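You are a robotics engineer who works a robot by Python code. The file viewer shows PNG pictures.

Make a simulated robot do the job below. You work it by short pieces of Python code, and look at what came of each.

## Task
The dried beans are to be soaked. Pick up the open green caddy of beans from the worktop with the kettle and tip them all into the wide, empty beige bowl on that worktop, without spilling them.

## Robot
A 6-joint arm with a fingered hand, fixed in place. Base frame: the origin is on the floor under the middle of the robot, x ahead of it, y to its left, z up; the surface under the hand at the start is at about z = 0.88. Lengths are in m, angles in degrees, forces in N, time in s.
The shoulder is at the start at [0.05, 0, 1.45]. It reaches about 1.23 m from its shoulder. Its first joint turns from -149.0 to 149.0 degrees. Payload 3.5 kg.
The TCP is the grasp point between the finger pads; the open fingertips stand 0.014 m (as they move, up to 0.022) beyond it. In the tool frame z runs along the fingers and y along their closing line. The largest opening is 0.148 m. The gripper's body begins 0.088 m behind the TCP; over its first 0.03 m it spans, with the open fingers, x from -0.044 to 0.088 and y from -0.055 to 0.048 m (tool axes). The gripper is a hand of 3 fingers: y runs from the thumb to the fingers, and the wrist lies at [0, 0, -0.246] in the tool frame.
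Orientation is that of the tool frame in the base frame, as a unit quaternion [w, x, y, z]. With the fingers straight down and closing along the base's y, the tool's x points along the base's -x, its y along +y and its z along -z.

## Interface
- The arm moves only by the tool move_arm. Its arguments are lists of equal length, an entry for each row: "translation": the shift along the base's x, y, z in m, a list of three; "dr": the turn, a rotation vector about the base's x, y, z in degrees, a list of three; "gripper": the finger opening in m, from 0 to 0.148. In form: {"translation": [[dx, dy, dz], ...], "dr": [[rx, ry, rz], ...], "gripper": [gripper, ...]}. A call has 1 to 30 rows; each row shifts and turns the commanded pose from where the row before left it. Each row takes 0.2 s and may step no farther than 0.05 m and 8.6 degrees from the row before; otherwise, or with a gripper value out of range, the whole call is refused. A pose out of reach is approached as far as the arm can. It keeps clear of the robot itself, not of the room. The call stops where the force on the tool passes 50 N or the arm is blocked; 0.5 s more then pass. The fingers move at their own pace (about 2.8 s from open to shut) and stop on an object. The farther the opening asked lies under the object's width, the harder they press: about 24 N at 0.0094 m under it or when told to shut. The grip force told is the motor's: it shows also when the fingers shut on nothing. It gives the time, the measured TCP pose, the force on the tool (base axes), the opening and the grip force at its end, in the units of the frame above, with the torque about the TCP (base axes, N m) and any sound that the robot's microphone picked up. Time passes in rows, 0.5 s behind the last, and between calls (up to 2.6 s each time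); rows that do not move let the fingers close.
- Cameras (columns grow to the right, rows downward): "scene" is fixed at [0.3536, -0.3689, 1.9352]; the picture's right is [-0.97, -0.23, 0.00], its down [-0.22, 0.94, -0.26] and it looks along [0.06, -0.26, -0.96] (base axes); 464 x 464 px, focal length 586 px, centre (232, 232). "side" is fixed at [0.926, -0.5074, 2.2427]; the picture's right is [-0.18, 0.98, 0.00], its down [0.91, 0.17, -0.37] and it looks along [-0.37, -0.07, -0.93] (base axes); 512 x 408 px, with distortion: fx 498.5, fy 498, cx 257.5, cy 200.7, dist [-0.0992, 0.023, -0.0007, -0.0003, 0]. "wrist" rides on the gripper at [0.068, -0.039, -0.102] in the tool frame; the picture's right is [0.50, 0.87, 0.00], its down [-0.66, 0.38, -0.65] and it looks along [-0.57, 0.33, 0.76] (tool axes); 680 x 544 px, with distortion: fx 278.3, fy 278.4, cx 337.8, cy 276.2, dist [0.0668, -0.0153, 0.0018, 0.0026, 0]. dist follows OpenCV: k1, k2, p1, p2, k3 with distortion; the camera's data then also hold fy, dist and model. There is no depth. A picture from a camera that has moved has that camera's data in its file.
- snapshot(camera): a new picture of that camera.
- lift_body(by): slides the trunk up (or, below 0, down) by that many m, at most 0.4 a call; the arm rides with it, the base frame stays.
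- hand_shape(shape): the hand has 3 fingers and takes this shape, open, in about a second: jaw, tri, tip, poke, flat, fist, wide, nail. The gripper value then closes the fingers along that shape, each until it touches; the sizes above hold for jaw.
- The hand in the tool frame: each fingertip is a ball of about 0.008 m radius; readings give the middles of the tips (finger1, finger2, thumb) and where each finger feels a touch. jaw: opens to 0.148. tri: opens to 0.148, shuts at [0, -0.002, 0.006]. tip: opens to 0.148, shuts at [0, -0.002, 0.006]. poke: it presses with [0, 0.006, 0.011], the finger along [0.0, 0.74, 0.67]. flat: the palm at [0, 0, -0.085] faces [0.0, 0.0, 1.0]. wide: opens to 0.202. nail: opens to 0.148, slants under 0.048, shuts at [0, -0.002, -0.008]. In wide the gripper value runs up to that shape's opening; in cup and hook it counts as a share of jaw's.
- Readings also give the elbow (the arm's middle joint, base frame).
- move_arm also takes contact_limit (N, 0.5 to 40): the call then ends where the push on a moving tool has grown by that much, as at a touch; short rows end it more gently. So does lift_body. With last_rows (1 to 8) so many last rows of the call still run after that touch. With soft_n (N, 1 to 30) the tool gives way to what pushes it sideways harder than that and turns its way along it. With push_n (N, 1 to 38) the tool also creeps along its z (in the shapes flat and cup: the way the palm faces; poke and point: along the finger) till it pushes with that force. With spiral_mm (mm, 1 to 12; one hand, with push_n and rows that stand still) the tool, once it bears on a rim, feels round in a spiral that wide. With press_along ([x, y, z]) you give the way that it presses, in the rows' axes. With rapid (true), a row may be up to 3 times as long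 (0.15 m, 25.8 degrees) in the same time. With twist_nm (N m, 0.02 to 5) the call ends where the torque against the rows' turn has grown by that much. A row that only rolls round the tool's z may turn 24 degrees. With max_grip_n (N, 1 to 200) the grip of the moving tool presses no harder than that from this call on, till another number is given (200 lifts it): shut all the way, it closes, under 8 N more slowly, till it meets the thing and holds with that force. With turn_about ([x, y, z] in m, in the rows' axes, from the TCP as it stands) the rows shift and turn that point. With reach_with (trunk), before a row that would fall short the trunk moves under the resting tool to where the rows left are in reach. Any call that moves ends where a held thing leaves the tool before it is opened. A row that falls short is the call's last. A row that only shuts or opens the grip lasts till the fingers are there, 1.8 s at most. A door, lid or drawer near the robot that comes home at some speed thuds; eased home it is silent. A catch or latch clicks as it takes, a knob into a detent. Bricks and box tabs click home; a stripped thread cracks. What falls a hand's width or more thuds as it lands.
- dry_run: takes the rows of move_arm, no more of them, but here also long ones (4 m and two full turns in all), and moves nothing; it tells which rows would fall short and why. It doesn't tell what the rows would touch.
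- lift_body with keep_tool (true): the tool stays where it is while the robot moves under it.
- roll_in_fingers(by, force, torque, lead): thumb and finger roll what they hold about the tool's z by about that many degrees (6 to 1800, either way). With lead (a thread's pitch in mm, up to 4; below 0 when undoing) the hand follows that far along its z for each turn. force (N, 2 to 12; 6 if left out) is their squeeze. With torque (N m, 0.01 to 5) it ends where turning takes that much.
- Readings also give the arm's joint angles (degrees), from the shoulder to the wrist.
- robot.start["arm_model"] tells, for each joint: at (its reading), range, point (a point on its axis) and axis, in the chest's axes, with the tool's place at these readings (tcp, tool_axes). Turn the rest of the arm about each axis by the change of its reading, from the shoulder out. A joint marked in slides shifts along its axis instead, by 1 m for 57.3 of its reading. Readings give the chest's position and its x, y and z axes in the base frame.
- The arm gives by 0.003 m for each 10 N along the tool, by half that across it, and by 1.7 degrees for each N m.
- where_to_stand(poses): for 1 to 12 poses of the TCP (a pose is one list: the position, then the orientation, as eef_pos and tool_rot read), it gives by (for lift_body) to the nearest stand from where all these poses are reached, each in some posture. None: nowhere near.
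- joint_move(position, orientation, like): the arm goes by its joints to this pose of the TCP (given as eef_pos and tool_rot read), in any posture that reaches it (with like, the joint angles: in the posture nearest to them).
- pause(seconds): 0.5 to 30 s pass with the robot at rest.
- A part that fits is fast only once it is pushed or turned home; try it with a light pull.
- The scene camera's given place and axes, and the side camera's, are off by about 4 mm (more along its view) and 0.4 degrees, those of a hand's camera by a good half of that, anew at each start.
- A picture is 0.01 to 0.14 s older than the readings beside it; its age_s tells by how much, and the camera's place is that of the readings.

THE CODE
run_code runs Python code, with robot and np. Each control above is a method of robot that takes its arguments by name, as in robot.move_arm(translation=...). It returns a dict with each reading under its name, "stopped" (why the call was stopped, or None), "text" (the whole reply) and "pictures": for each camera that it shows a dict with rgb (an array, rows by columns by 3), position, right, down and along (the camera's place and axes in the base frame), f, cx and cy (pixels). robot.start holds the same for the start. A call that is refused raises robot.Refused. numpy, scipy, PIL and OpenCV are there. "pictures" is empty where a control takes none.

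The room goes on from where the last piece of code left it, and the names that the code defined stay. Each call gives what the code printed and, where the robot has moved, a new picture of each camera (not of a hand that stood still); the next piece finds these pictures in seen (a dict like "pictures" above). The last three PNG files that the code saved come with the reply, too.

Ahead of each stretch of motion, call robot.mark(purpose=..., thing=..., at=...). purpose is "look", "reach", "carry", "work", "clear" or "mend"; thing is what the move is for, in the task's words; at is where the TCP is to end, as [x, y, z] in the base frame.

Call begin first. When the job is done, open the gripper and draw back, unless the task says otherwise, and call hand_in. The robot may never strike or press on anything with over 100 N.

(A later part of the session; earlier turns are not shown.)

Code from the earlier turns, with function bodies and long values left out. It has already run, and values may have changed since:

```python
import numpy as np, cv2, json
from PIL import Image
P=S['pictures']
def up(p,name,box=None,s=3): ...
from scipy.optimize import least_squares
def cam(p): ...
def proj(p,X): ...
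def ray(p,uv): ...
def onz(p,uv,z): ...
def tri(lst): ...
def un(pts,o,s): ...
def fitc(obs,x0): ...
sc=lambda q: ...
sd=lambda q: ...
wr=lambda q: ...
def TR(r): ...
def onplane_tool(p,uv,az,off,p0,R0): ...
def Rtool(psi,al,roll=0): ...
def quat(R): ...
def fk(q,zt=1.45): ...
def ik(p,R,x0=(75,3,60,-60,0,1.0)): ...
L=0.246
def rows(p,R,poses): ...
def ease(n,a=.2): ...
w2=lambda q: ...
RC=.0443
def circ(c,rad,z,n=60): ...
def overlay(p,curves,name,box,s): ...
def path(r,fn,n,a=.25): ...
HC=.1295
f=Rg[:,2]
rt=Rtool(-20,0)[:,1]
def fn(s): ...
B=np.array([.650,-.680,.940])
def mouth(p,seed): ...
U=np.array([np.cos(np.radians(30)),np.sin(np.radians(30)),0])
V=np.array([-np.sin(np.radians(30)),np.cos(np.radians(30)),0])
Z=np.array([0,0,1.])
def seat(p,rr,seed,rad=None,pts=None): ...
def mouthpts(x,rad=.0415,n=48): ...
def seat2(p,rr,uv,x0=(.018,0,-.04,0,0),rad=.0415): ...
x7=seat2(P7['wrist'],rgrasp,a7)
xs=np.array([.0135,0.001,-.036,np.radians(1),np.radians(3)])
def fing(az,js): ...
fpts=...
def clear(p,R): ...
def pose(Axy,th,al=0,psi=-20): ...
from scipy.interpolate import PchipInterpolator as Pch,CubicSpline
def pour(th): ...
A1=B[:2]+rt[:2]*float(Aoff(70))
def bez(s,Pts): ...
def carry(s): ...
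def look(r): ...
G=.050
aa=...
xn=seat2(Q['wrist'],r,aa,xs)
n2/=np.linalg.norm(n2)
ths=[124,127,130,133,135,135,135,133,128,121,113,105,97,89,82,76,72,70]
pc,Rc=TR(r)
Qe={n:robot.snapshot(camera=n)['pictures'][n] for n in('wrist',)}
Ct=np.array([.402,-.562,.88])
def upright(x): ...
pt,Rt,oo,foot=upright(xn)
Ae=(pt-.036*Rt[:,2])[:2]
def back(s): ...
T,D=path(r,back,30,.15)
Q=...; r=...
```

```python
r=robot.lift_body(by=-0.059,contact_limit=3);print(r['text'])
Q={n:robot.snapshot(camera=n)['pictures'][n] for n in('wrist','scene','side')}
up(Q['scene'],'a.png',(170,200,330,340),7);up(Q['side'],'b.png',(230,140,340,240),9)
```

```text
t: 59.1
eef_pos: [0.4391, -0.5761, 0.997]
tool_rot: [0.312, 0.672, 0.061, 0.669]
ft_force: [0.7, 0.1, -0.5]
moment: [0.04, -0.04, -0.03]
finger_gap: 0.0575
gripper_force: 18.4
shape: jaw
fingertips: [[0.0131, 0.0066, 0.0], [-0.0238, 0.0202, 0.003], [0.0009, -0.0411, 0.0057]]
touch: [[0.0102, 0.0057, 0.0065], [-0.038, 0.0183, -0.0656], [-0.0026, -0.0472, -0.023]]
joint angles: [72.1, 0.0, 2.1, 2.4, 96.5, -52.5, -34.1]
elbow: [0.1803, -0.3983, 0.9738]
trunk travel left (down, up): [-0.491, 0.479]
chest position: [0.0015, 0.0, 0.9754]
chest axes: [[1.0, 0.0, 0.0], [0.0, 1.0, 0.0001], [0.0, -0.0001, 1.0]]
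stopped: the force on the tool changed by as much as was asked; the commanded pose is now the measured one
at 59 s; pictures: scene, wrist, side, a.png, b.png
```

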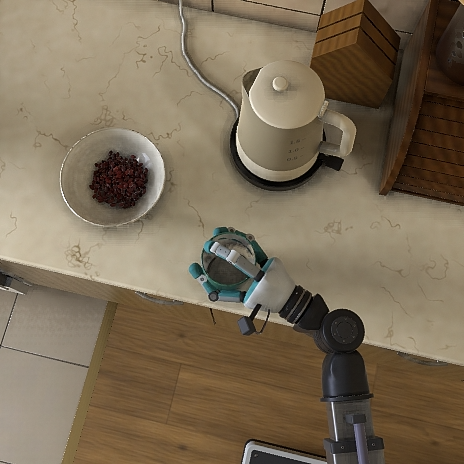

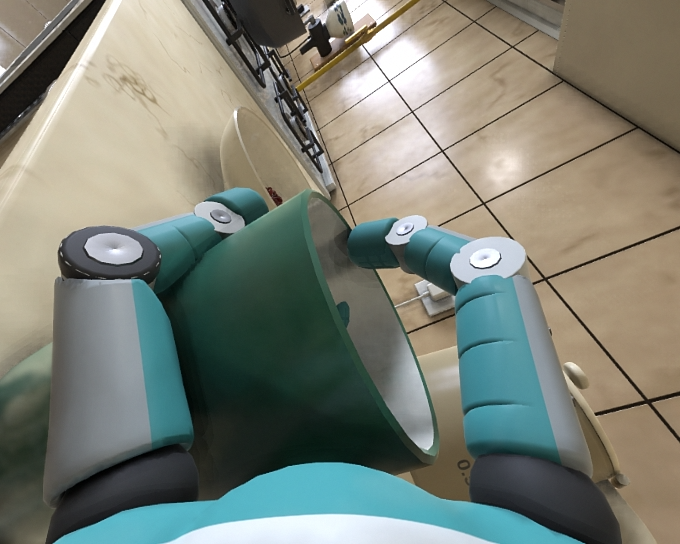

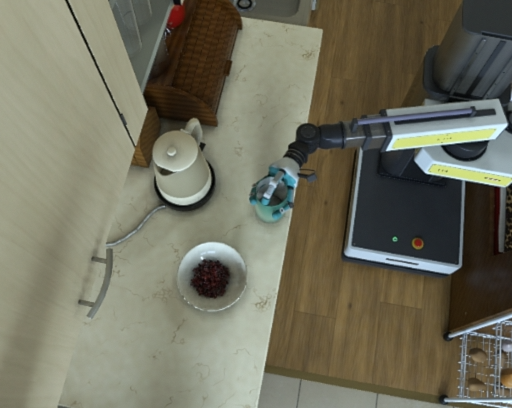

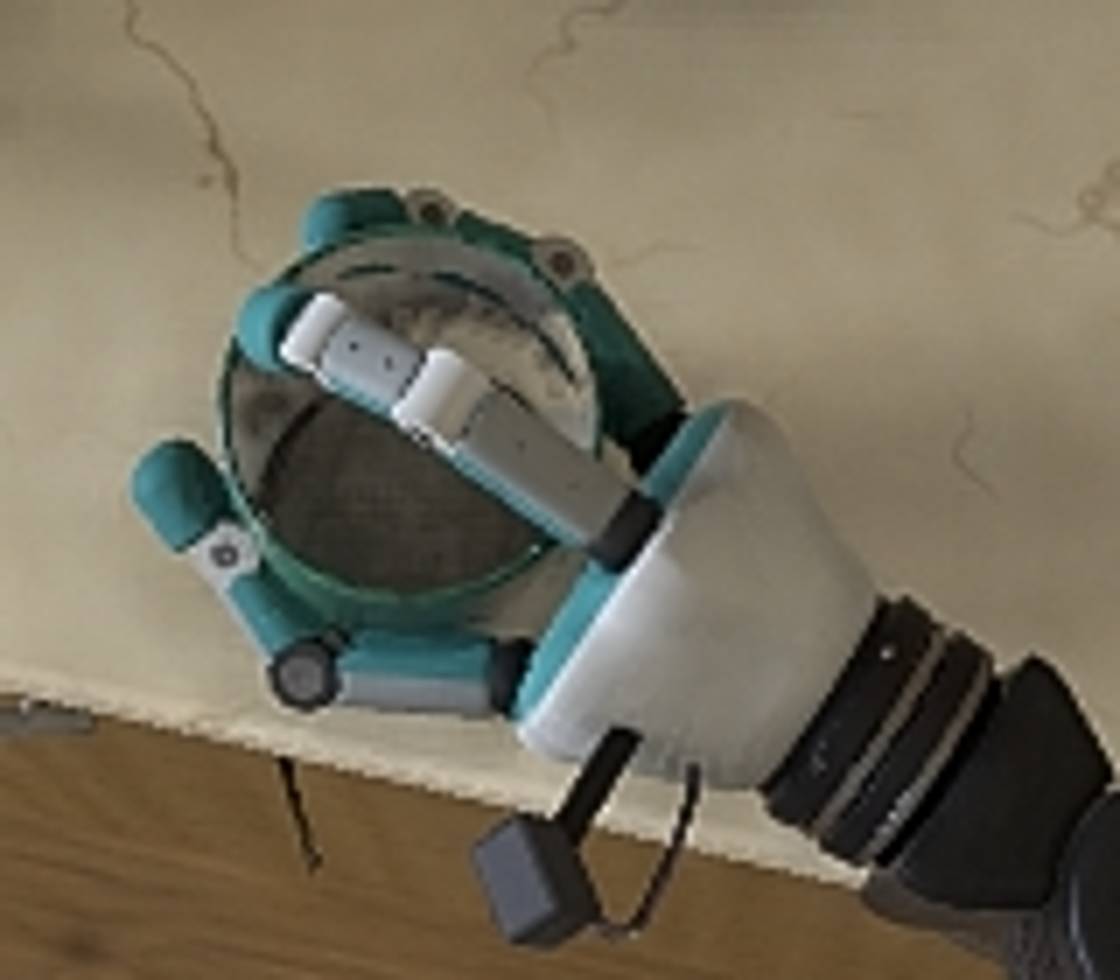

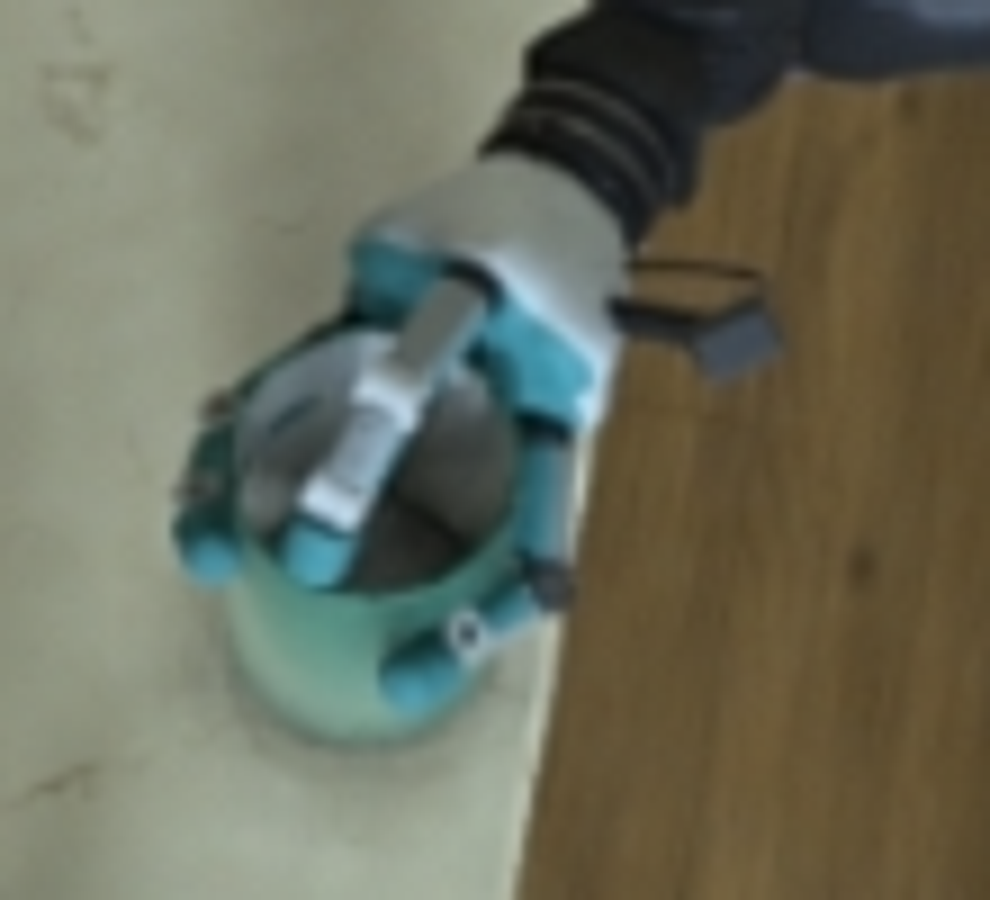

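```python
pc,Rc=TR(r)
dv=-.115*f
robot.mark(purpose="clear",thing="emptied green caddy",at=[float(v) for v in pc+dv+[0,0,.16]])
r=robot.move_arm(translation=[[0,0,0]],dr=[[0,0,0]],gripper=[.148]);print(r['text'])
if r['finger_gap']>.135:
    pc,Rc=TR(r);T,D=path(r,lambda s:(pc+dv*s,Rc),10,.3)
    r=robot.move_arm(translation=T,dr=D,gripper=[.148]*10);print(r['text'])
    if r['stopped'] is None:
        r=robot.lift_body(by=0.16);print(r['text'])
Q={n:robot.snapshot(camera=n)['pictures'][n] for n in('wrist','scene','side')}
up(Q['scene'],'a.png',(30,30,400,330),3);up(Q['side'],'b.png',(130,100,330,330),5);up(Q['wrist'],'c.png',(140,150,460,460),3)
```

```text
t: 62.0
eef_pos: [0.439, -0.5761, 0.9968]
tool_rot: [0.312, 0.672, 0.061, 0.669]
ft_force: [-0.5, 1.1, 0.2]
mean force: [0.01, -0.06, 0.3]
moment: [0.0, -0.02, -0.02]
finger_gap: 0.1475
gripper_force: 0.1
shape: jaw
fingertips: [[0.0723, 0.0409, 0.0052], [-0.0717, 0.0411, 0.0065], [-0.0004, -0.0822, 0.006]]
joint angles: [72.1, 0.0, 2.1, 2.4, 96.4, -52.5, -34.1]
elbow: [0.1781, -0.3973, 0.9747]
joints allow a turn about the tool's z of: [200.0, -130.0]
trunk travel left (down, up): [-0.491, 0.479]
chest position: [0.0015, 0.0001, 0.9755]
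chest axes: [[1.0, 0.0, 0.0], [0.0, 1.0, 0.0], [0.0, 0.0, 1.0]]
t: 64.2
eef_pos: [0.3319, -0.5381, 0.9984]
tool_rot: [0.312, 0.672, 0.061, 0.668]
ft_force: [0.3, -0.5, 0.1]
moment: [-0.03, -0.02, -0.01]
finger_gap: 0.1475
gripper_force: 0.0
shape: jaw
fingertips: [[0.0723, 0.0409, 0.0052], [-0.0717, 0.0411, 0.0065], [-0.0004, -0.0822, 0.006]]
joint angles: [83.5, 0.0, 0.4, 0.6, 95.6, -63.8, -32.7]
elbow: [0.0912, -0.3549, 0.9741]
joints allow a turn about the tool's z of: [200.0, -140.0]
trunk travel left (down, up): [-0.491, 0.479]
chest position: [0.0015, 0.0001, 0.9755]
chest axes: [[1.0, 0.0, 0.0], [0.0, 1.0, 0.0], [0.0, 0.0, 1.0]]
t: 66.3
eef_pos: [0.3324, -0.5377, 1.1588]
tool_rot: [0.311, 0.673, 0.062, 0.668]
ft_force: [-0.4, 0.2, 0.3]
moment: [-0.02, 0.0, 0.02]
finger_gap: 0.1475
gripper_force: 0.1
shape: jaw
fingertips: [[0.0723, 0.0409, 0.0052], [-0.0717, 0.0411, 0.0065], [-0.0004, -0.0822, 0.006]]
joint angles: [83.5, 0.0, 0.4, 0.6, 95.6, -63.8, -32.7]
elbow: [0.0894, -0.3554, 1.1366]
trunk travel left (down, up): [-0.651, 0.319]
chest position: [-0.0012, -0.0015, 1.1356]
chest axes: [[1.0, 0.0, 0.0], [0.0, 1.0, 0.0], [0.0, 0.0, 1.0]]
at 66 s; pictures: scene, wrist, side, a.png, b.png, c.png
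```

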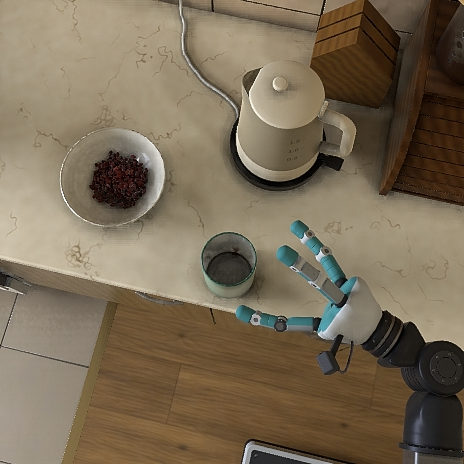

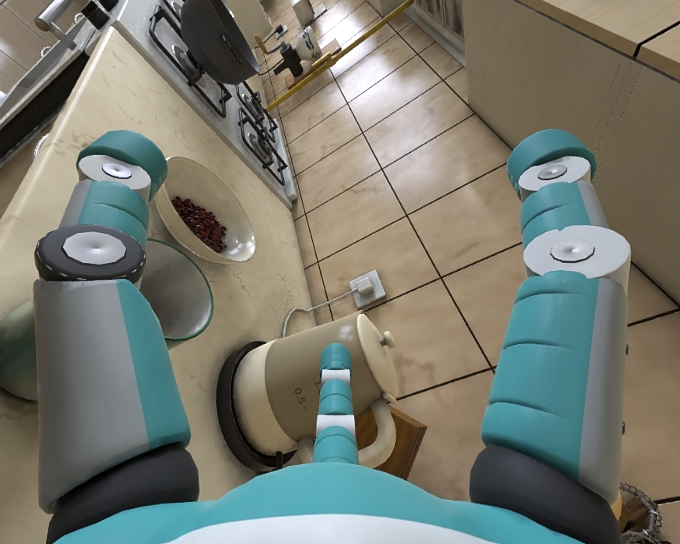

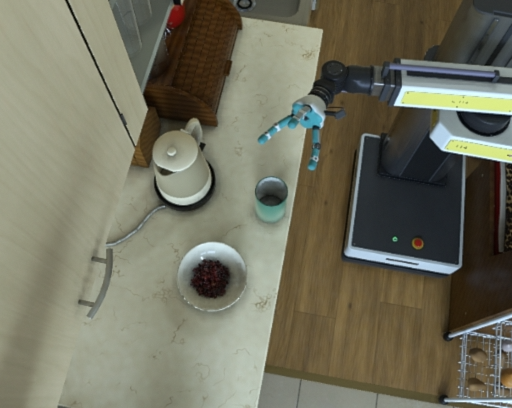

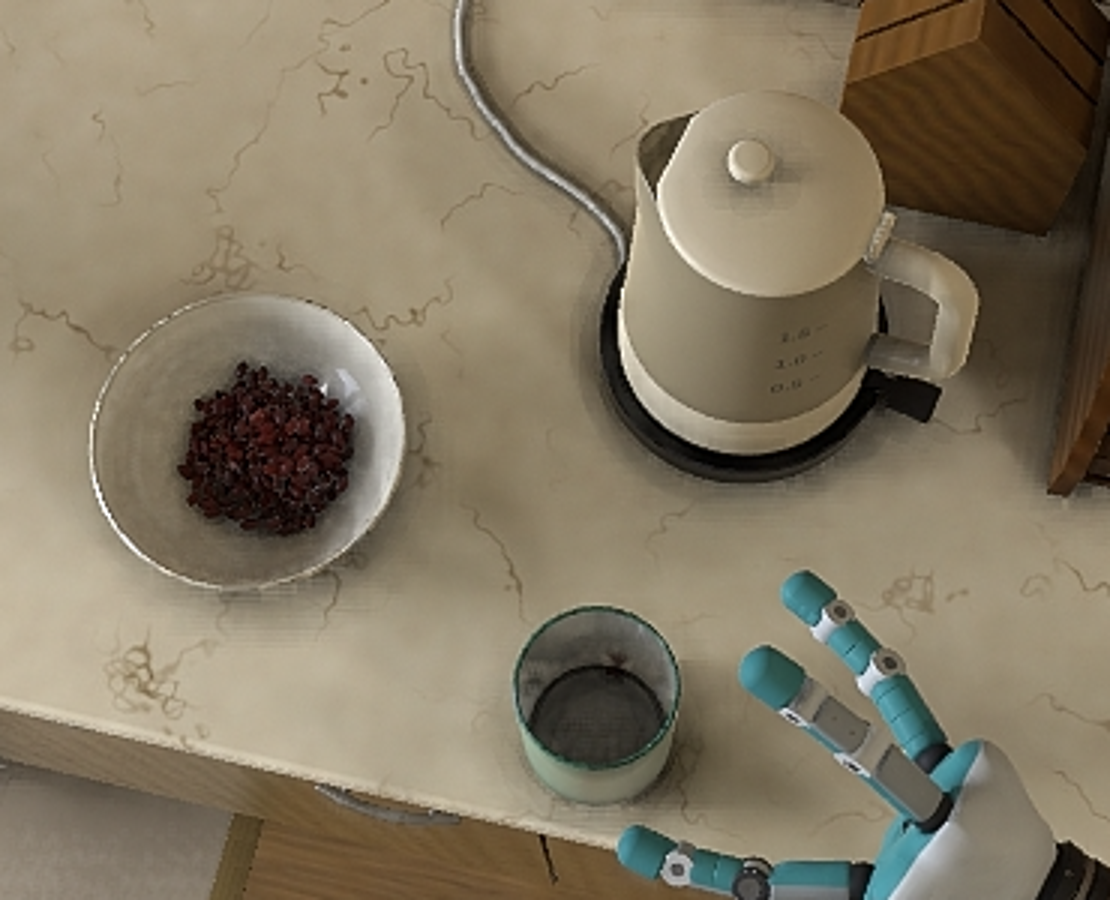

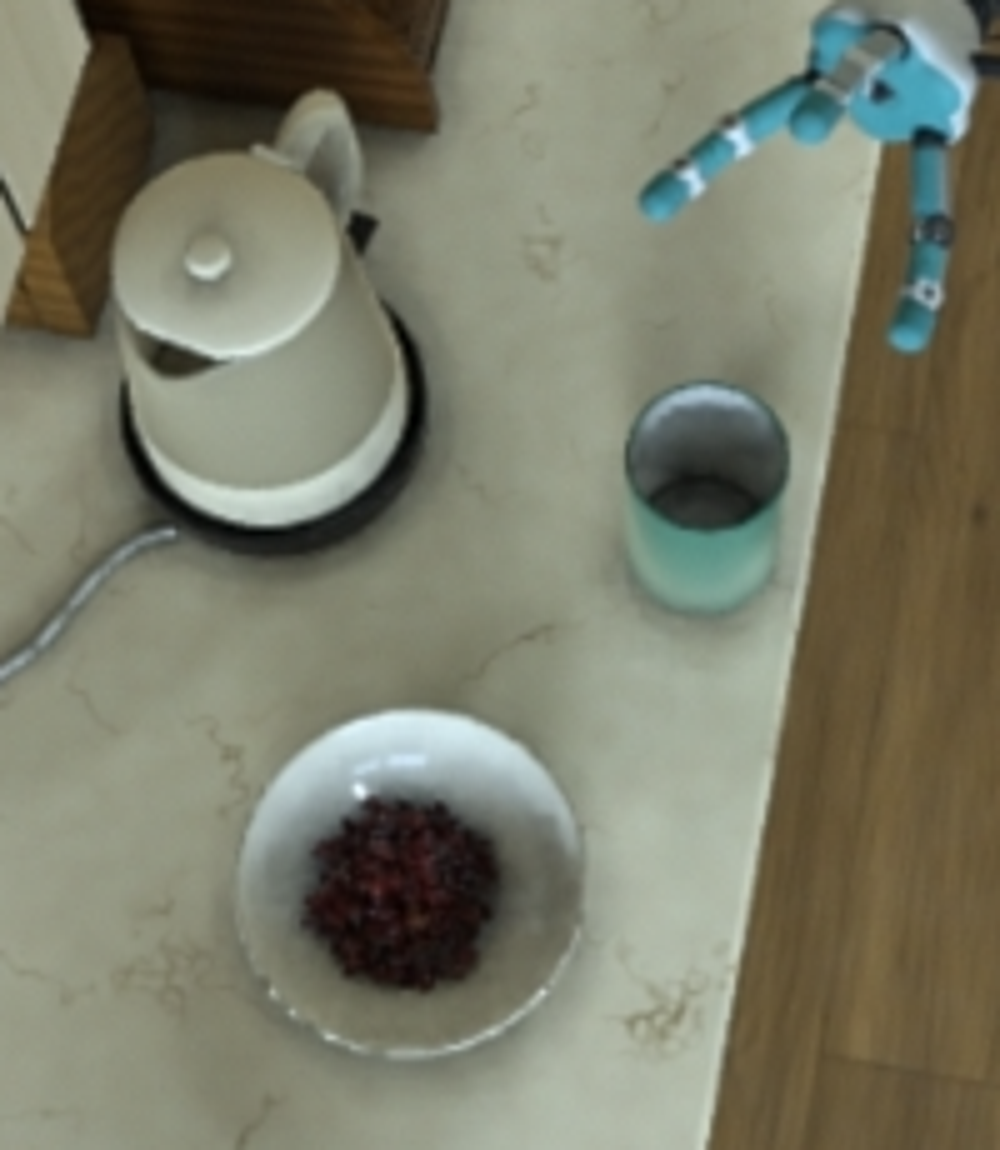

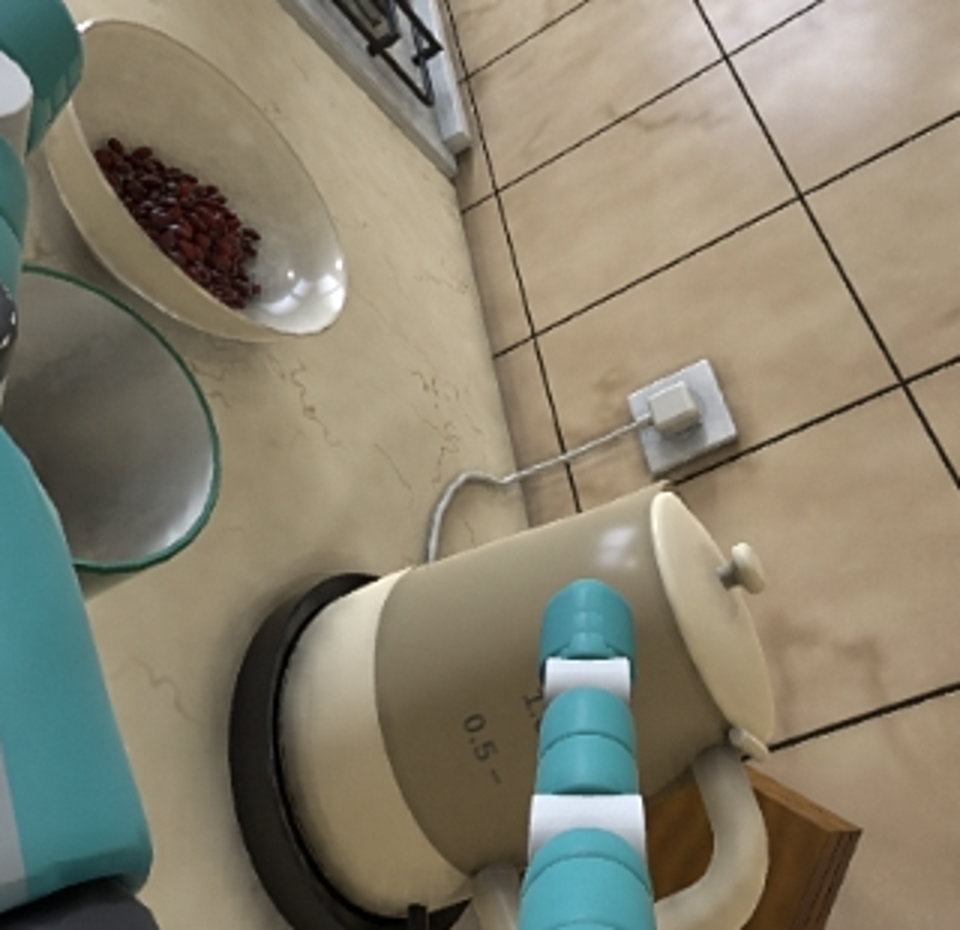

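```python
ims=[robot.snapshot(camera='scene')['pictures']['scene']['rgb'].astype(float) for _ in range(6)]
m=np.mean(ims,0)
def g(a,s): return (255*(np.clip(cv2.resize(a,None,fx=s,fy=s,interpolation=cv2.INTER_CUBIC),0,255)/255.)**.6).astype(np.uint8)
Image.fromarray(np.hstack([g(m[228:302,195:265],10),g(P['scene']['rgb'][234:308,195:265].astype(float),10)])).save('a.png')
ims2=[robot.snapshot(camera='side')['pictures']['side']['rgb'].astype(float) for _ in range(6)]
Image.fromarray(g(np.mean(ims2,0)[170:228,245:297],14)).save('b.png')
print(m[247:255,232:240].round().astype(int)[...,0]);print(m[247:255,232:240].round().astype(int)[...,1])
print(onz(Q['scene'],[(235.3,250.3)],.89), Ct)
```

```text
[[63 69 66 71 62 71 75 84]
 [71 51 49 56 53 60 62 78]
 [91 68 38 44 42 56 53 70]
 [77 75 56 38 37 34 62 76]
 [78 71 60 43 37 65 86 90]
 [ 8 12 14 18 37 70 79 90]
 [10 14 11  5  4 11 33 68]
 [ 8 11 16 16 15  3 20 13]]
[[58 63 60 65 55 65 70 80]
 [65 44 41 47 44 52 55 72]
 [85 60 29 34 32 47 45 63]
 [71 68 48 30 28 25 54 70]
 [72 65 54 36 29 58 80 84]
 [ 4  6  8 12 31 64 73 85]
 [ 6  8  6  0  0  6 28 63]
 [ 4  5 10 11 10  0 16 10]]
[[ 0.40615175 -0.6142174   0.89      ]] [ 0.402 -0.562  0.88 ]
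at 66 s; pictures: a.png, b.png
```

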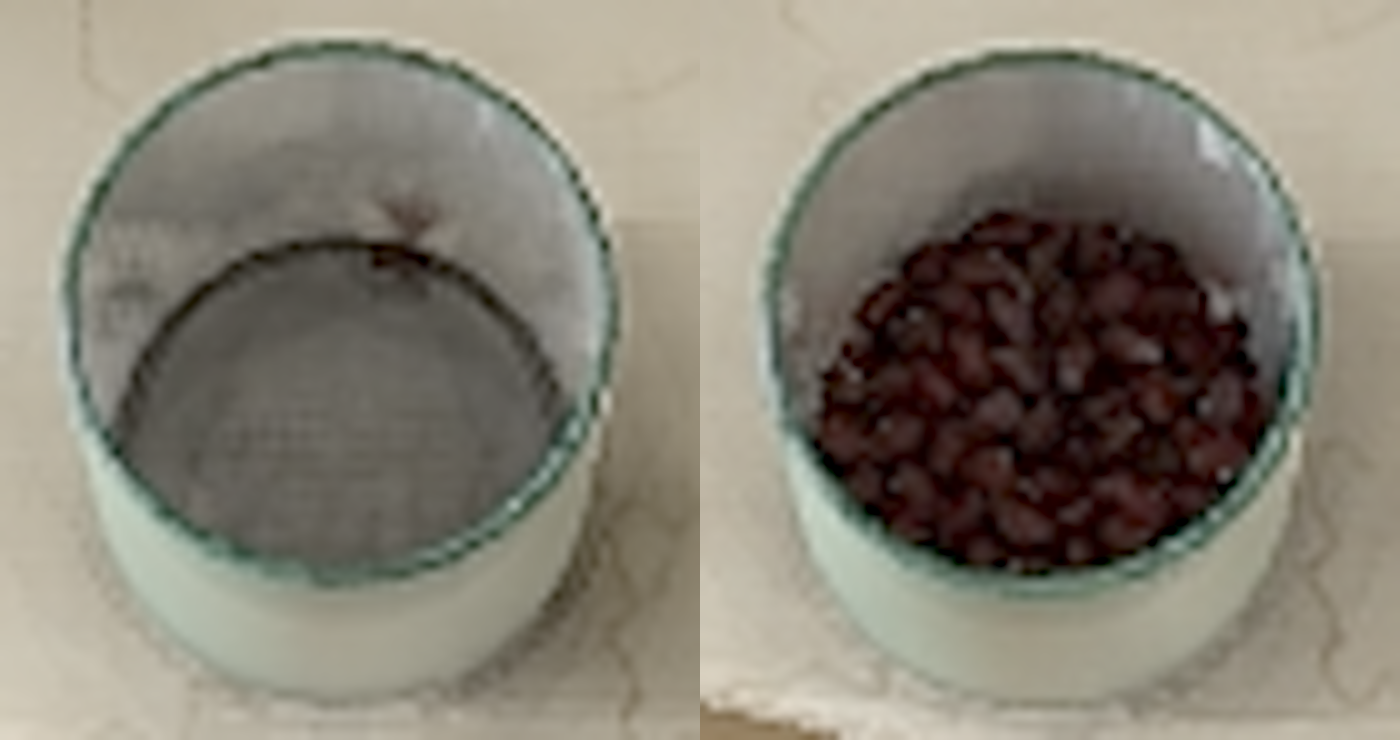

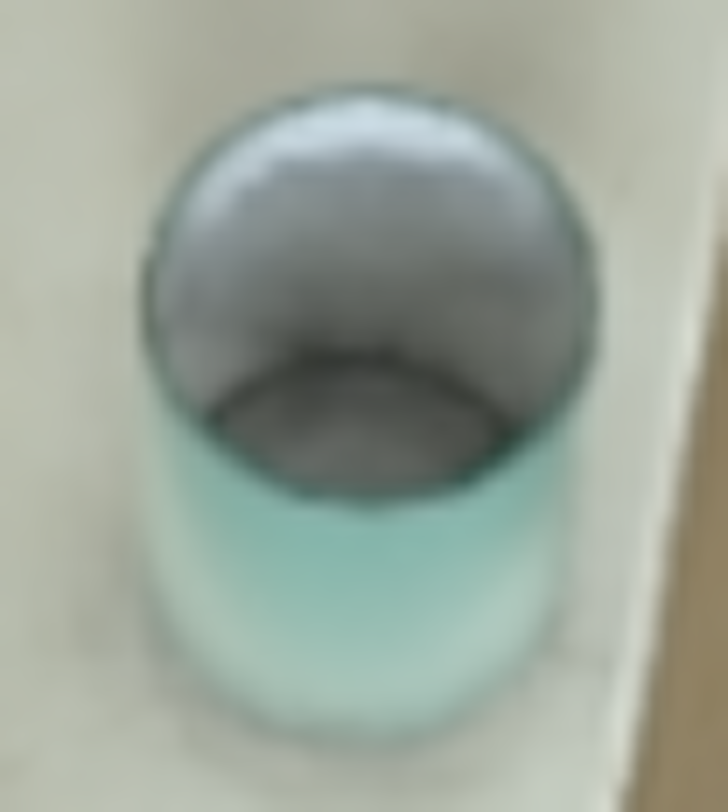

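```python
for ch in range(3): print(m[250:259,229:241,ch].round().astype(int))
red=(m[...,0]-m[...,1])/(m.sum(2)/3+8)
Image.fromarray(np.hstack([(255*(np.clip(cv2.resize(m[240:268,220:250],None,fx=22,fy=22,interpolation=cv2.INTER_NEAREST)/110,0,1))**.6).astype(np.uint8),np.repeat(np.clip(cv2.resize(red[240:268,220:250],None,fx=22,fy=22,interpolation=cv2.INTER_NEAREST)*500,0,255)[...,None],3,2).astype(np.uint8)])).save('a.png')
print(onz(Q['scene'],[(233.2,253.8)],.885))
```

```text
[[66 74 76 77 75 56 38 37 34 62 76 87]
 [39 41 69 78 71 60 43 37 65 86 90 91]
 [10 10 12  8 12 14 18 37 70 79 90 78]
 [34 27 32 10 14 11  5  4 11 33 68 69]
 [38 32 35  8 11 16 16 15  3 20 13 30]
 [39 32 35 35 40 31 14 22 27 20 16 21]
 [42 38 32 28 31 28 26 24 28 48 38 33]
 [40 40 42 29 33 34 33 29 26 46 45 53]
 [40 41 41 40 44 42 41 39 40 43 43 48]]
[[62 70 70 71 68 48 30 28 25 54 70 81]
 [36 38 65 72 65 54 36 29 58 80 84 85]
 [ 8  7 10  4  6  8 12 31 64 73 85 74]
 [32 25 30  6  8  6  0  0  6 28 63 64]
 [36 29 32  4  5 10 11 10  0 16 10 26]
 [37 30 32 32 36 26 10 18 23 17 14 18]
 [39 36 31 26 29 25 23 21 25 46 36 31]
 [37 38 41 28 31 32 31 26 24 43 44 51]
 [38 39 39 38 42 40 38 37 38 40 41 46]]
[[54 61 60 61 59 41 24 22 18 46 60 71]
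 [30 31 57 64 58 47 30 23 50 70 73 74]
 [ 4  2  4  0  1  4  7 26 58 64 75 64]
 [28 21 25  2  5  2  0  0  1 22 56 56]
 [31 25 28  1  2  7  8  6  0 12  4 20]
 [32 25 28 28 32 23  7 15 20 13  9 13]
 [34 30 26 21 24 21 19 17 21 41 31 26]
 [32 32 36 23 26 27 26 22 19 38 38 45]
 [32 34 34 32 37 35 33 32 33 35 35 39]]
[[ 0.40862644 -0.60805815  0.885     ]]
at 66 s; pictures: a.png
```

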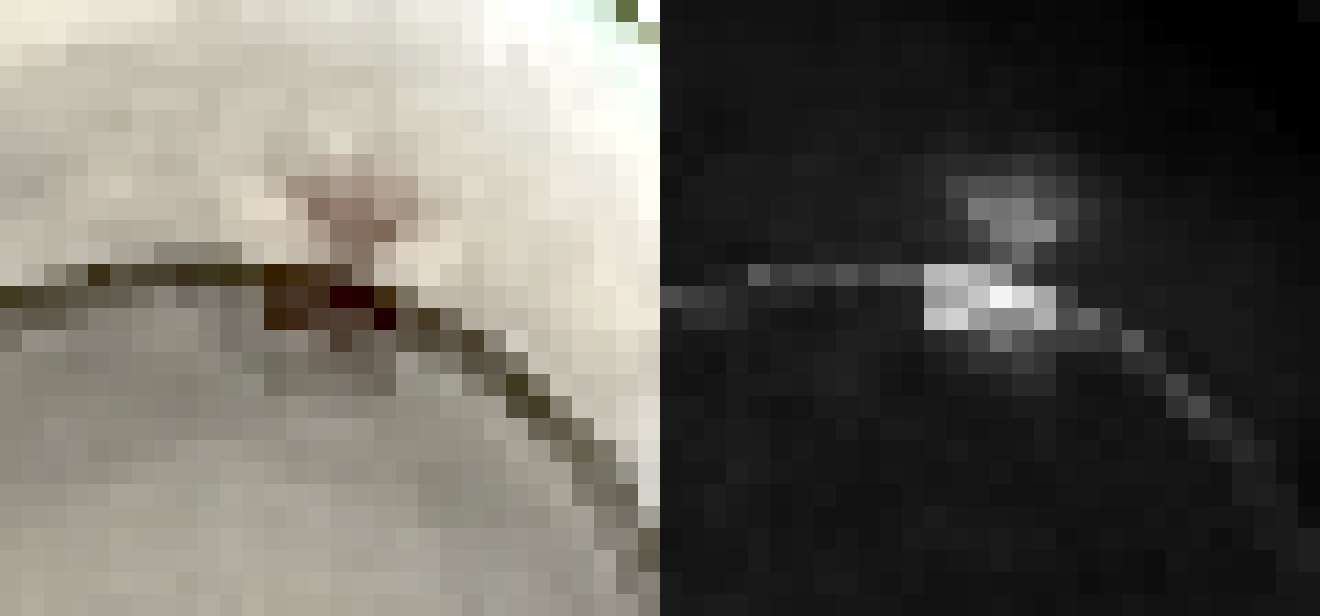

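```python
C=np.array([.405,-.563,.88])
Rg=Rtool(-20,0,-30);pg=C+[0,0,HC-.019]+.0395*f
robot.mark(purpose="mend",thing="last bean in the green caddy",at=[float(v) for v in pg])
pc,Rc=TR(r);wz=(pc-L*Rc[:,2])[2]
r=robot.lift_body(by=float(pg[2]-wz));print(r['text'])
Q={n:robot.snapshot(camera=n)['pictures'][n] for n in('wrist','scene')}
overlay(Q['wrist'],[circ(C,RC,.88+HC),circ(C,RC,.88)],'a.png',(120,100,400,420),4)
```

```text
t: 68.3
eef_pos: [0.3317, -0.5372, 1.0103]
tool_rot: [0.31, 0.672, 0.061, 0.67]
ft_force: [-0.2, 0.1, -1.1]
moment: [-0.02, 0.01, -0.02]
finger_gap: 0.1475
gripper_force: 0.0
shape: jaw
fingertips: [[0.0723, 0.0409, 0.0052], [-0.0717, 0.0411, 0.0065], [-0.0004, -0.0822, 0.006]]
joint angles: [83.5, 0.0, 0.4, 0.6, 95.8, -63.9, -32.8]
elbow: [0.0889, -0.3549, 0.9871]
trunk travel left (down, up): [-0.504, 0.466]
chest position: [0.0002, -0.0013, 0.9879]
chest axes: [[1.0, 0.0, 0.0], [0.0, 1.0, 0.0001], [0.0, -0.0001, 1.0]]
at 68 s; pictures: scene, wrist, side, a.png
```

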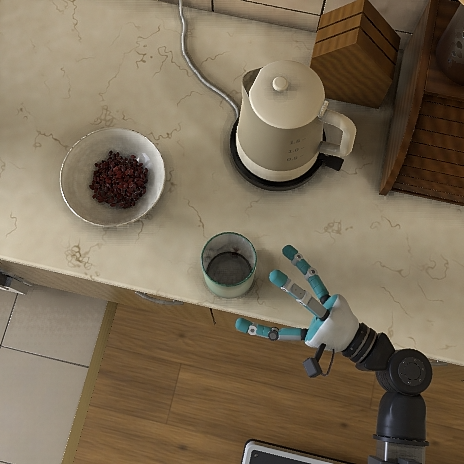

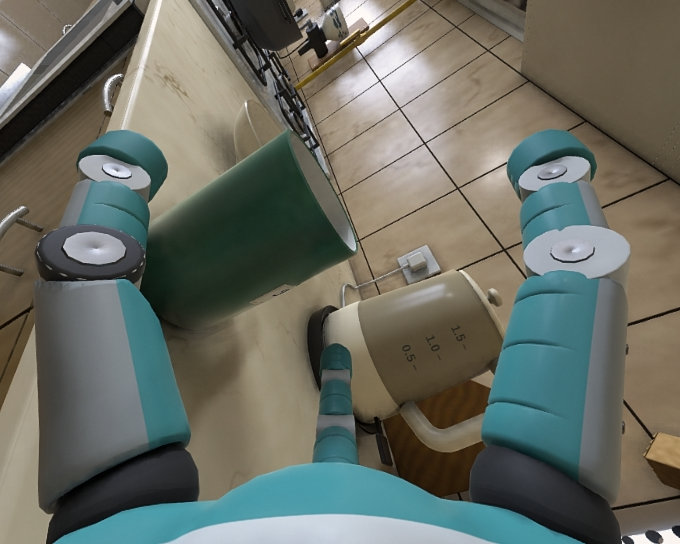

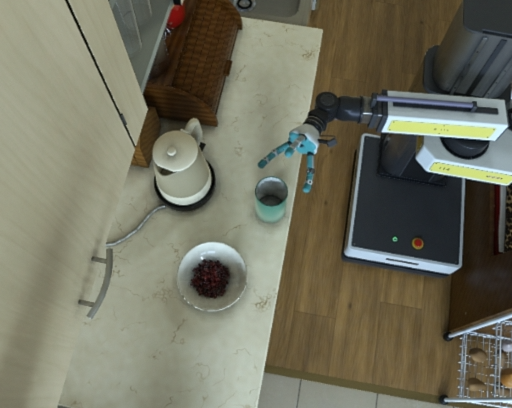

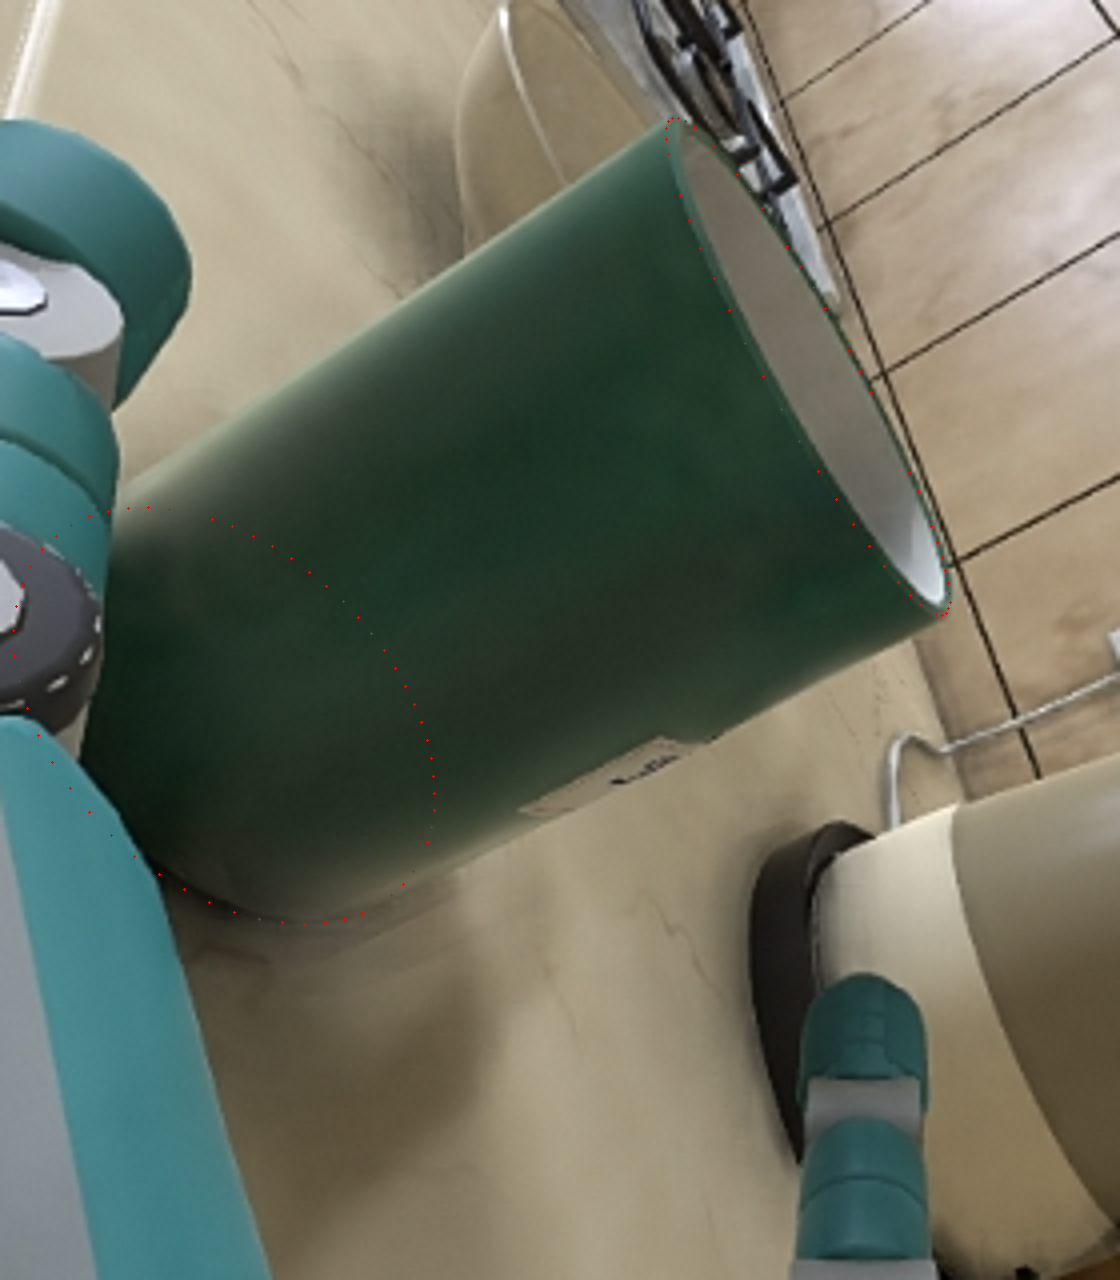

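```python
pc,Rc=TR(r);w0=pc-L*Rc[:,2];w1=pg-L*f;w1[2]=w0[2]
al0=-np.degrees(np.arcsin(Rc[2,2]))
def fn(s):
    R=Rtool(-20,al0*max(0,1-s*1.5),-30);return w0+(w1-w0)*s+L*R[:,2],R
T,D=path(r,fn,11,.3);G=.056
r=robot.move_arm(translation=T+[[0,0,0]]*5,dr=D+[[0,0,0]]*5,gripper=[.148]*10+[.135,.11,.09,.072,G,G],max_grip_n=14);print(r['text'])
if r['stopped'] is None and r['gripper_force']>8:
    r=robot.lift_body(by=.04);print(r['text'])
Q={n:robot.snapshot(camera=n)['pictures'][n] for n in('wrist','scene','side')}
pc,Rc=TR(r);overlay(Q['wrist'],[pc+mouthpts(xn)@Rc.T],'a.png',(260,170,480,500),4)
up(Q['scene'],'b.png',(170,200,330,340),7)
```

```text
t: 74.0
eef_pos: [0.442, -0.5772, 0.9892]
tool_rot: [0.301, 0.702, 0.063, 0.642]
ft_force: [0.4, 0.3, 0.1]
mean force: [-0.11, 0.04, 0.15]
moment: [0.0, -0.05, 0.0]
finger_gap: 0.0643
gripper_force: 13.2
shape: jaw
fingertips: [[0.0256, 0.0139, 0.0044], [-0.0299, 0.0184, 0.0044], [0.0001, -0.0424, 0.0047]]
touch: [[0.0188, 0.0109, 0.0037], [-0.0377, 0.0188, -0.0661], [-0.0027, -0.0479, -0.0242]]
joint angles: [71.9, 0.0, 2.1, 2.4, 90.5, -51.9, -30.6]
elbow: [0.1806, -0.3963, 0.9865]
joints allow a turn about the tool's z of: [200.0, -140.0]
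trunk travel left (down, up): [-0.504, 0.466]
chest position: [-0.0002, -0.0003, 0.9869]
chest axes: [[1.0, 0.0, 0.0], [0.0, 1.0, 0.0001], [0.0, -0.0001, 1.0]]
t: 75.1
eef_pos: [0.4414, -0.5769, 1.0307]
tool_rot: [0.301, 0.702, 0.062, 0.642]
ft_force: [0.0, -0.3, -2.2]
moment: [-0.04, -0.06, 0.01]
finger_gap: 0.0635
gripper_force: 14.0
shape: jaw
fingertips: [[0.0239, 0.0128, 0.0027], [-0.0303, 0.0182, 0.0033], [0.0001, -0.0424, 0.0047]]
touch: [[0.0195, 0.0099, 0.0028], [-0.0382, 0.0189, -0.0655], [-0.0019, -0.0474, -0.024]]
joint angles: [71.9, 0.0, 2.1, 2.4, 90.4, -51.8, -30.5]
elbow: [0.1816, -0.3952, 1.0275]
trunk travel left (down, up): [-0.544, 0.426]
chest position: [-0.0003, 0.0, 1.0281]
chest axes: [[1.0, 0.0, -0.0001], [0.0, 1.0, 0.0001], [0.0001, -0.0001, 1.0]]
at 75 s; pictures: scene, wrist, side, a.png, b.png
```

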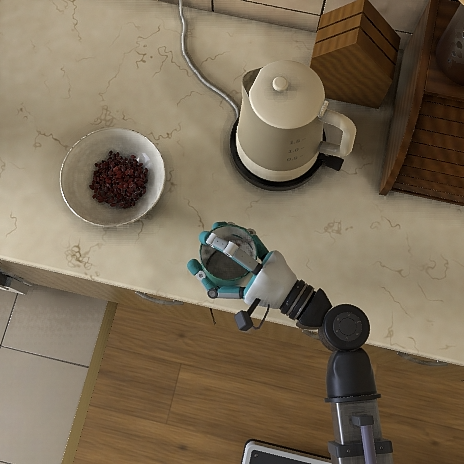

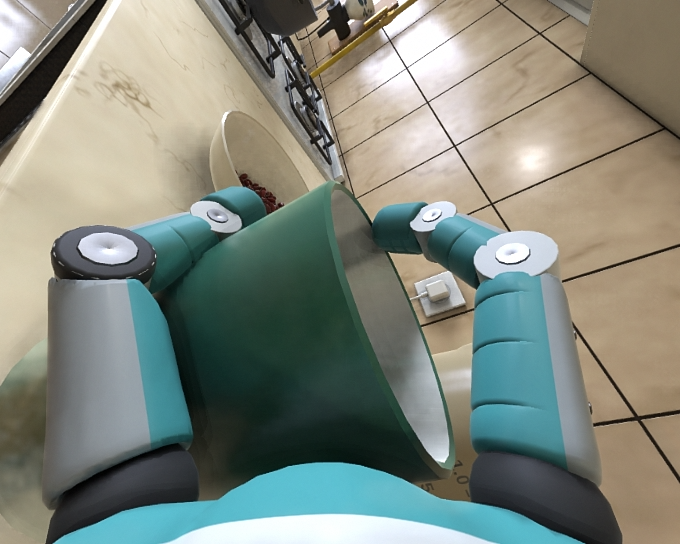

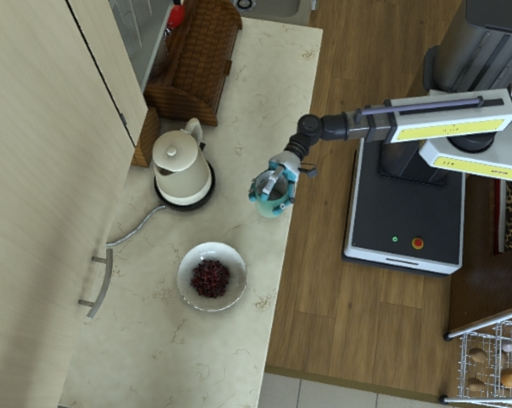

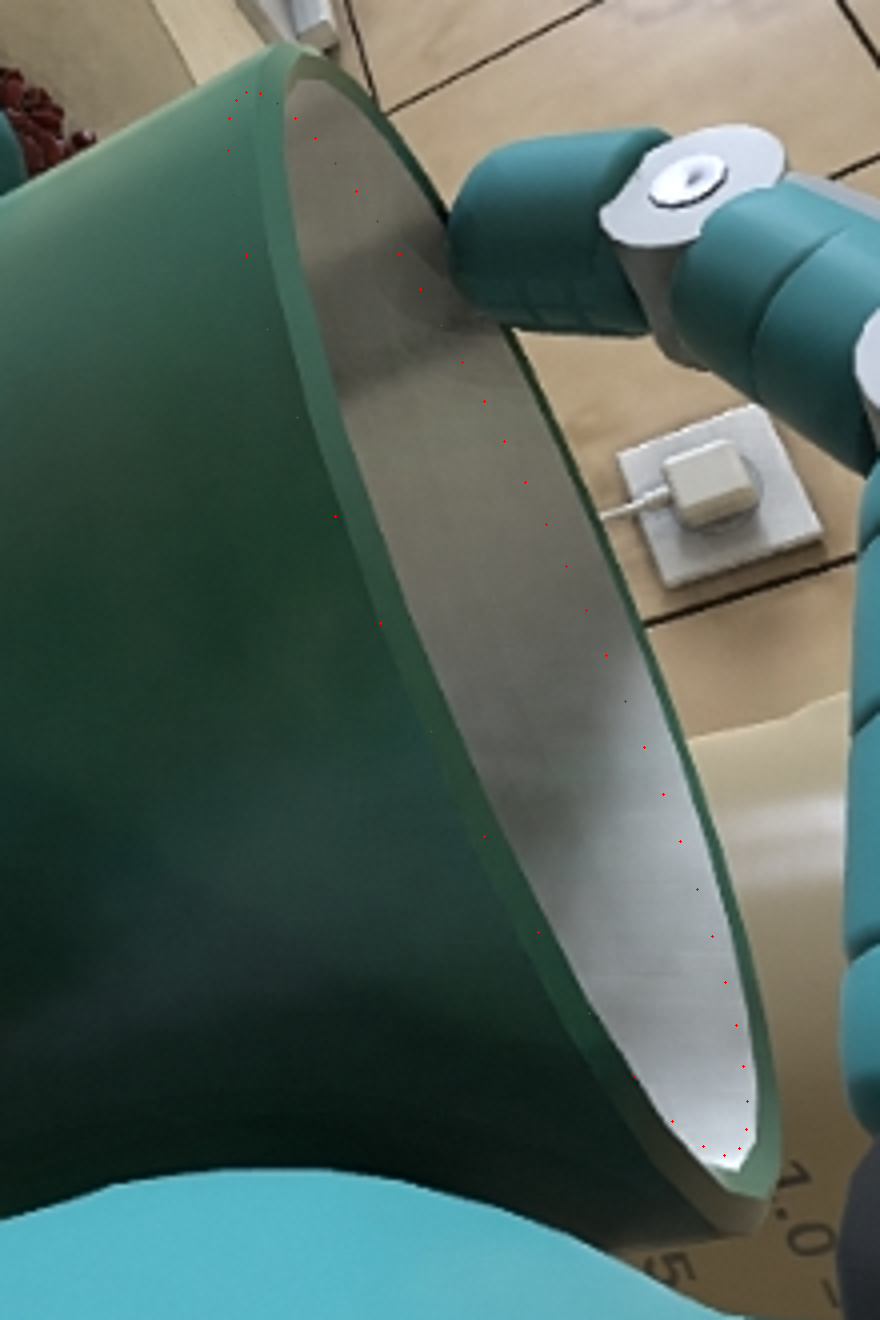

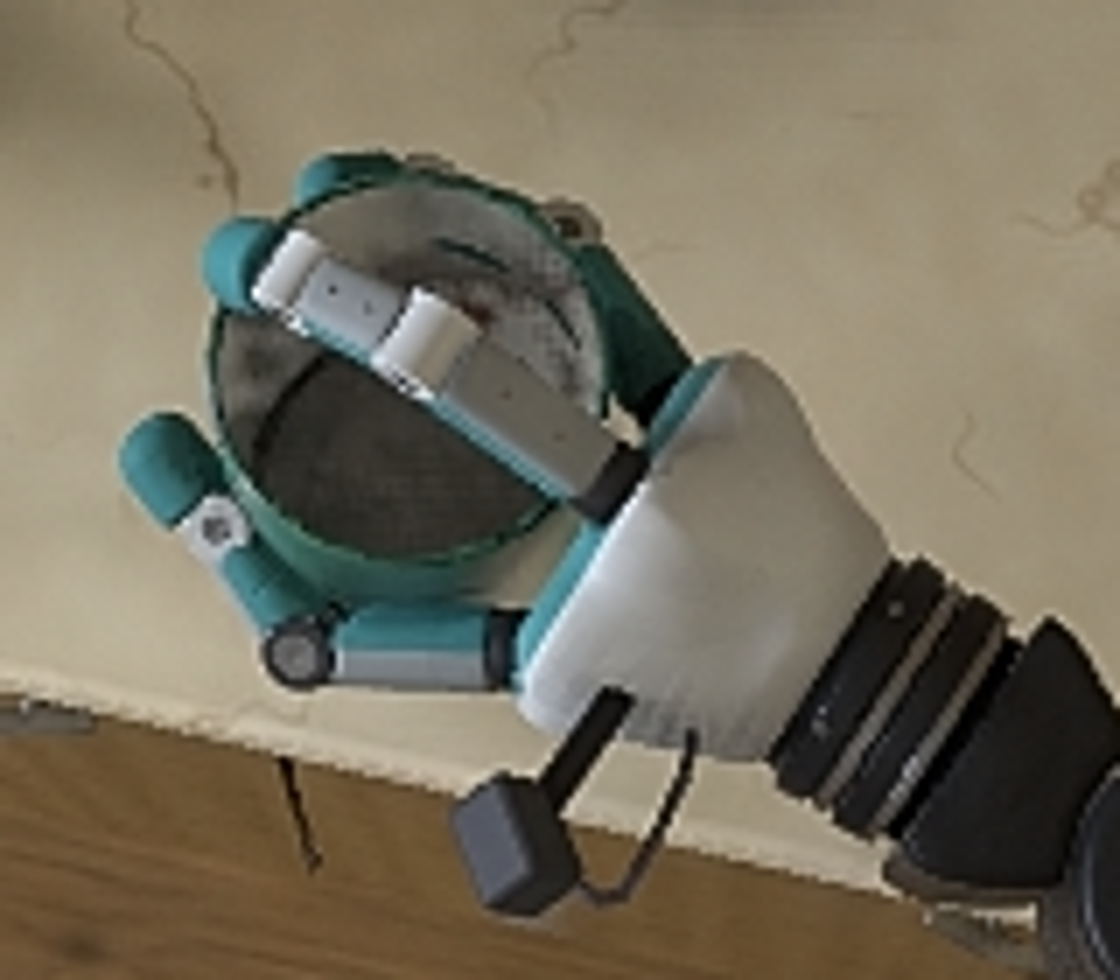

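```python
ab=un([(303,80),(286,115),(300,250),(350,440),(432,660),(530,900),(640,1080),(700,1160),(738,1170),(757,1120),(730,920),(670,715),(590,515),(420,195),(350,100)],(260,170),4)
xs=seat2(Q['wrist'],r,ab,x7)
nn=U+xs[3]*V+xs[4]*Z;nn/=np.linalg.norm(nn)
cadpts=np.vstack([mouthpts(xs,RC,48)-nn*h for h in np.linspace(0,HC,20)]);lip=mouthpts(xs,.0425,96)
pc,Rc=TR(r);WZ=(pc-L*Rc[:,2])[2];A0=(pc-.036*Rc[:,2])[:2]
Aoff=Pch([50,65,75,85,95,110,125,135,150,170],[-.130,-.100,-.077,-.057,-.043,-.030,-.016,-.008,.005,.02])
AL=Pch([50,65,70,75,85,95,110,125,170],[0,0,0,.8,3,4.8,6.5,7,7])
for th in (70,90,110,130,150,165):
    p,R=pour(th);Y=p+lip@R.T;l=Y[Y[:,2].argmin()];print(th,p.round(3),clear(p,R)[:4],'lip',round((l-B)@rt,3),round((l-B)@f,3),round(l[2]-B[2],3),(p+fpts@R.T)[:,2].min().round(3))
def fwd(s): return carry(s/.76) if s<.76 else pour(70+32*(s-.76)/.24)
cl=np.min([clear(*fwd(s))[:4] for s in np.linspace(0,1,40)],0);print(cl)
T,D=path(r,fwd,28,.2);print(np.linalg.norm(T,axis=1).max(),np.linalg.norm(D,axis=1).max())
if cl.min()>.009:
    robot.mark(purpose="mend",thing="last bean in the green caddy",at=[float(v) for v in pour(165)[0]])
    r=robot.move_arm(translation=T,dr=D,gripper=[G]*28);print(r['text'])
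    Wa=robot.snapshot(camera='wrist')['pictures']['wrist'];ra=r
```

```text
[ 0.0198  0.0009 -0.0382] [1.  1.2] 0.71
70 [ 0.714 -0.609  1.029] [0.038 0.017 0.038 0.071] lip -0.056 -0.002 0.055 0.967
90 [ 0.701 -0.646  1.012] [0.031 0.013 0.029 0.081] lip -0.03 -0.002 0.031 0.961
110 [ 0.694 -0.664  1.001] [0.039 0.019 0.026 0.077] lip -0.027 -0.002 0.018 0.967
130 [ 0.688 -0.681  0.999] [0.057 0.038 0.026 0.077] lip -0.025 -0.002 0.018 0.969
150 [ 0.682 -0.697  0.999] [0.064 0.039 0.027 0.077] lip -0.022 0.001 0.025 0.957
165 [ 0.678 -0.708  0.999] [0.061 0.035 0.026 0.071] lip -0.017 0.011 0.034 0.951
[0.031 0.013 0.026 0.031]
0.021205610867437927 6.0992726276519384
t: 81.8
eef_pos: [0.6975, -0.6585, 1.0022]
tool_rot: [-0.295, 0.518, -0.532, 0.601]
ft_force: [0.3, 0.6, -1.8]
moment: [-0.09, -0.04, 0.01]
finger_gap: 0.0615
gripper_force: 14.3
shape: jaw
fingertips: [[0.0235, 0.012, 0.0034], [-0.0268, 0.0198, 0.0043], [-0.0001, -0.0419, 0.0051]]
touch: [[0.0173, 0.0089, 0.0053], [-0.0445, 0.0247, -0.0318], [-0.0032, -0.0483, -0.0242]]
joint angles: [54.1, 0.0, 7.6, 7.9, 79.4, -34.9, 80.5]
elbow: [0.4097, -0.494, 1.0303]
joints allow a turn about the tool's z of: [90.0, -250.0]
trunk travel left (down, up): [-0.544, 0.426]
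chest position: [-0.0002, 0.0, 1.0286]
chest axes: [[1.0, 0.0, -0.0001], [0.0, 1.0, 0.0002], [0.0001, -0.0002, 1.0]]
at 82 s; pictures: scene, wrist, side
```

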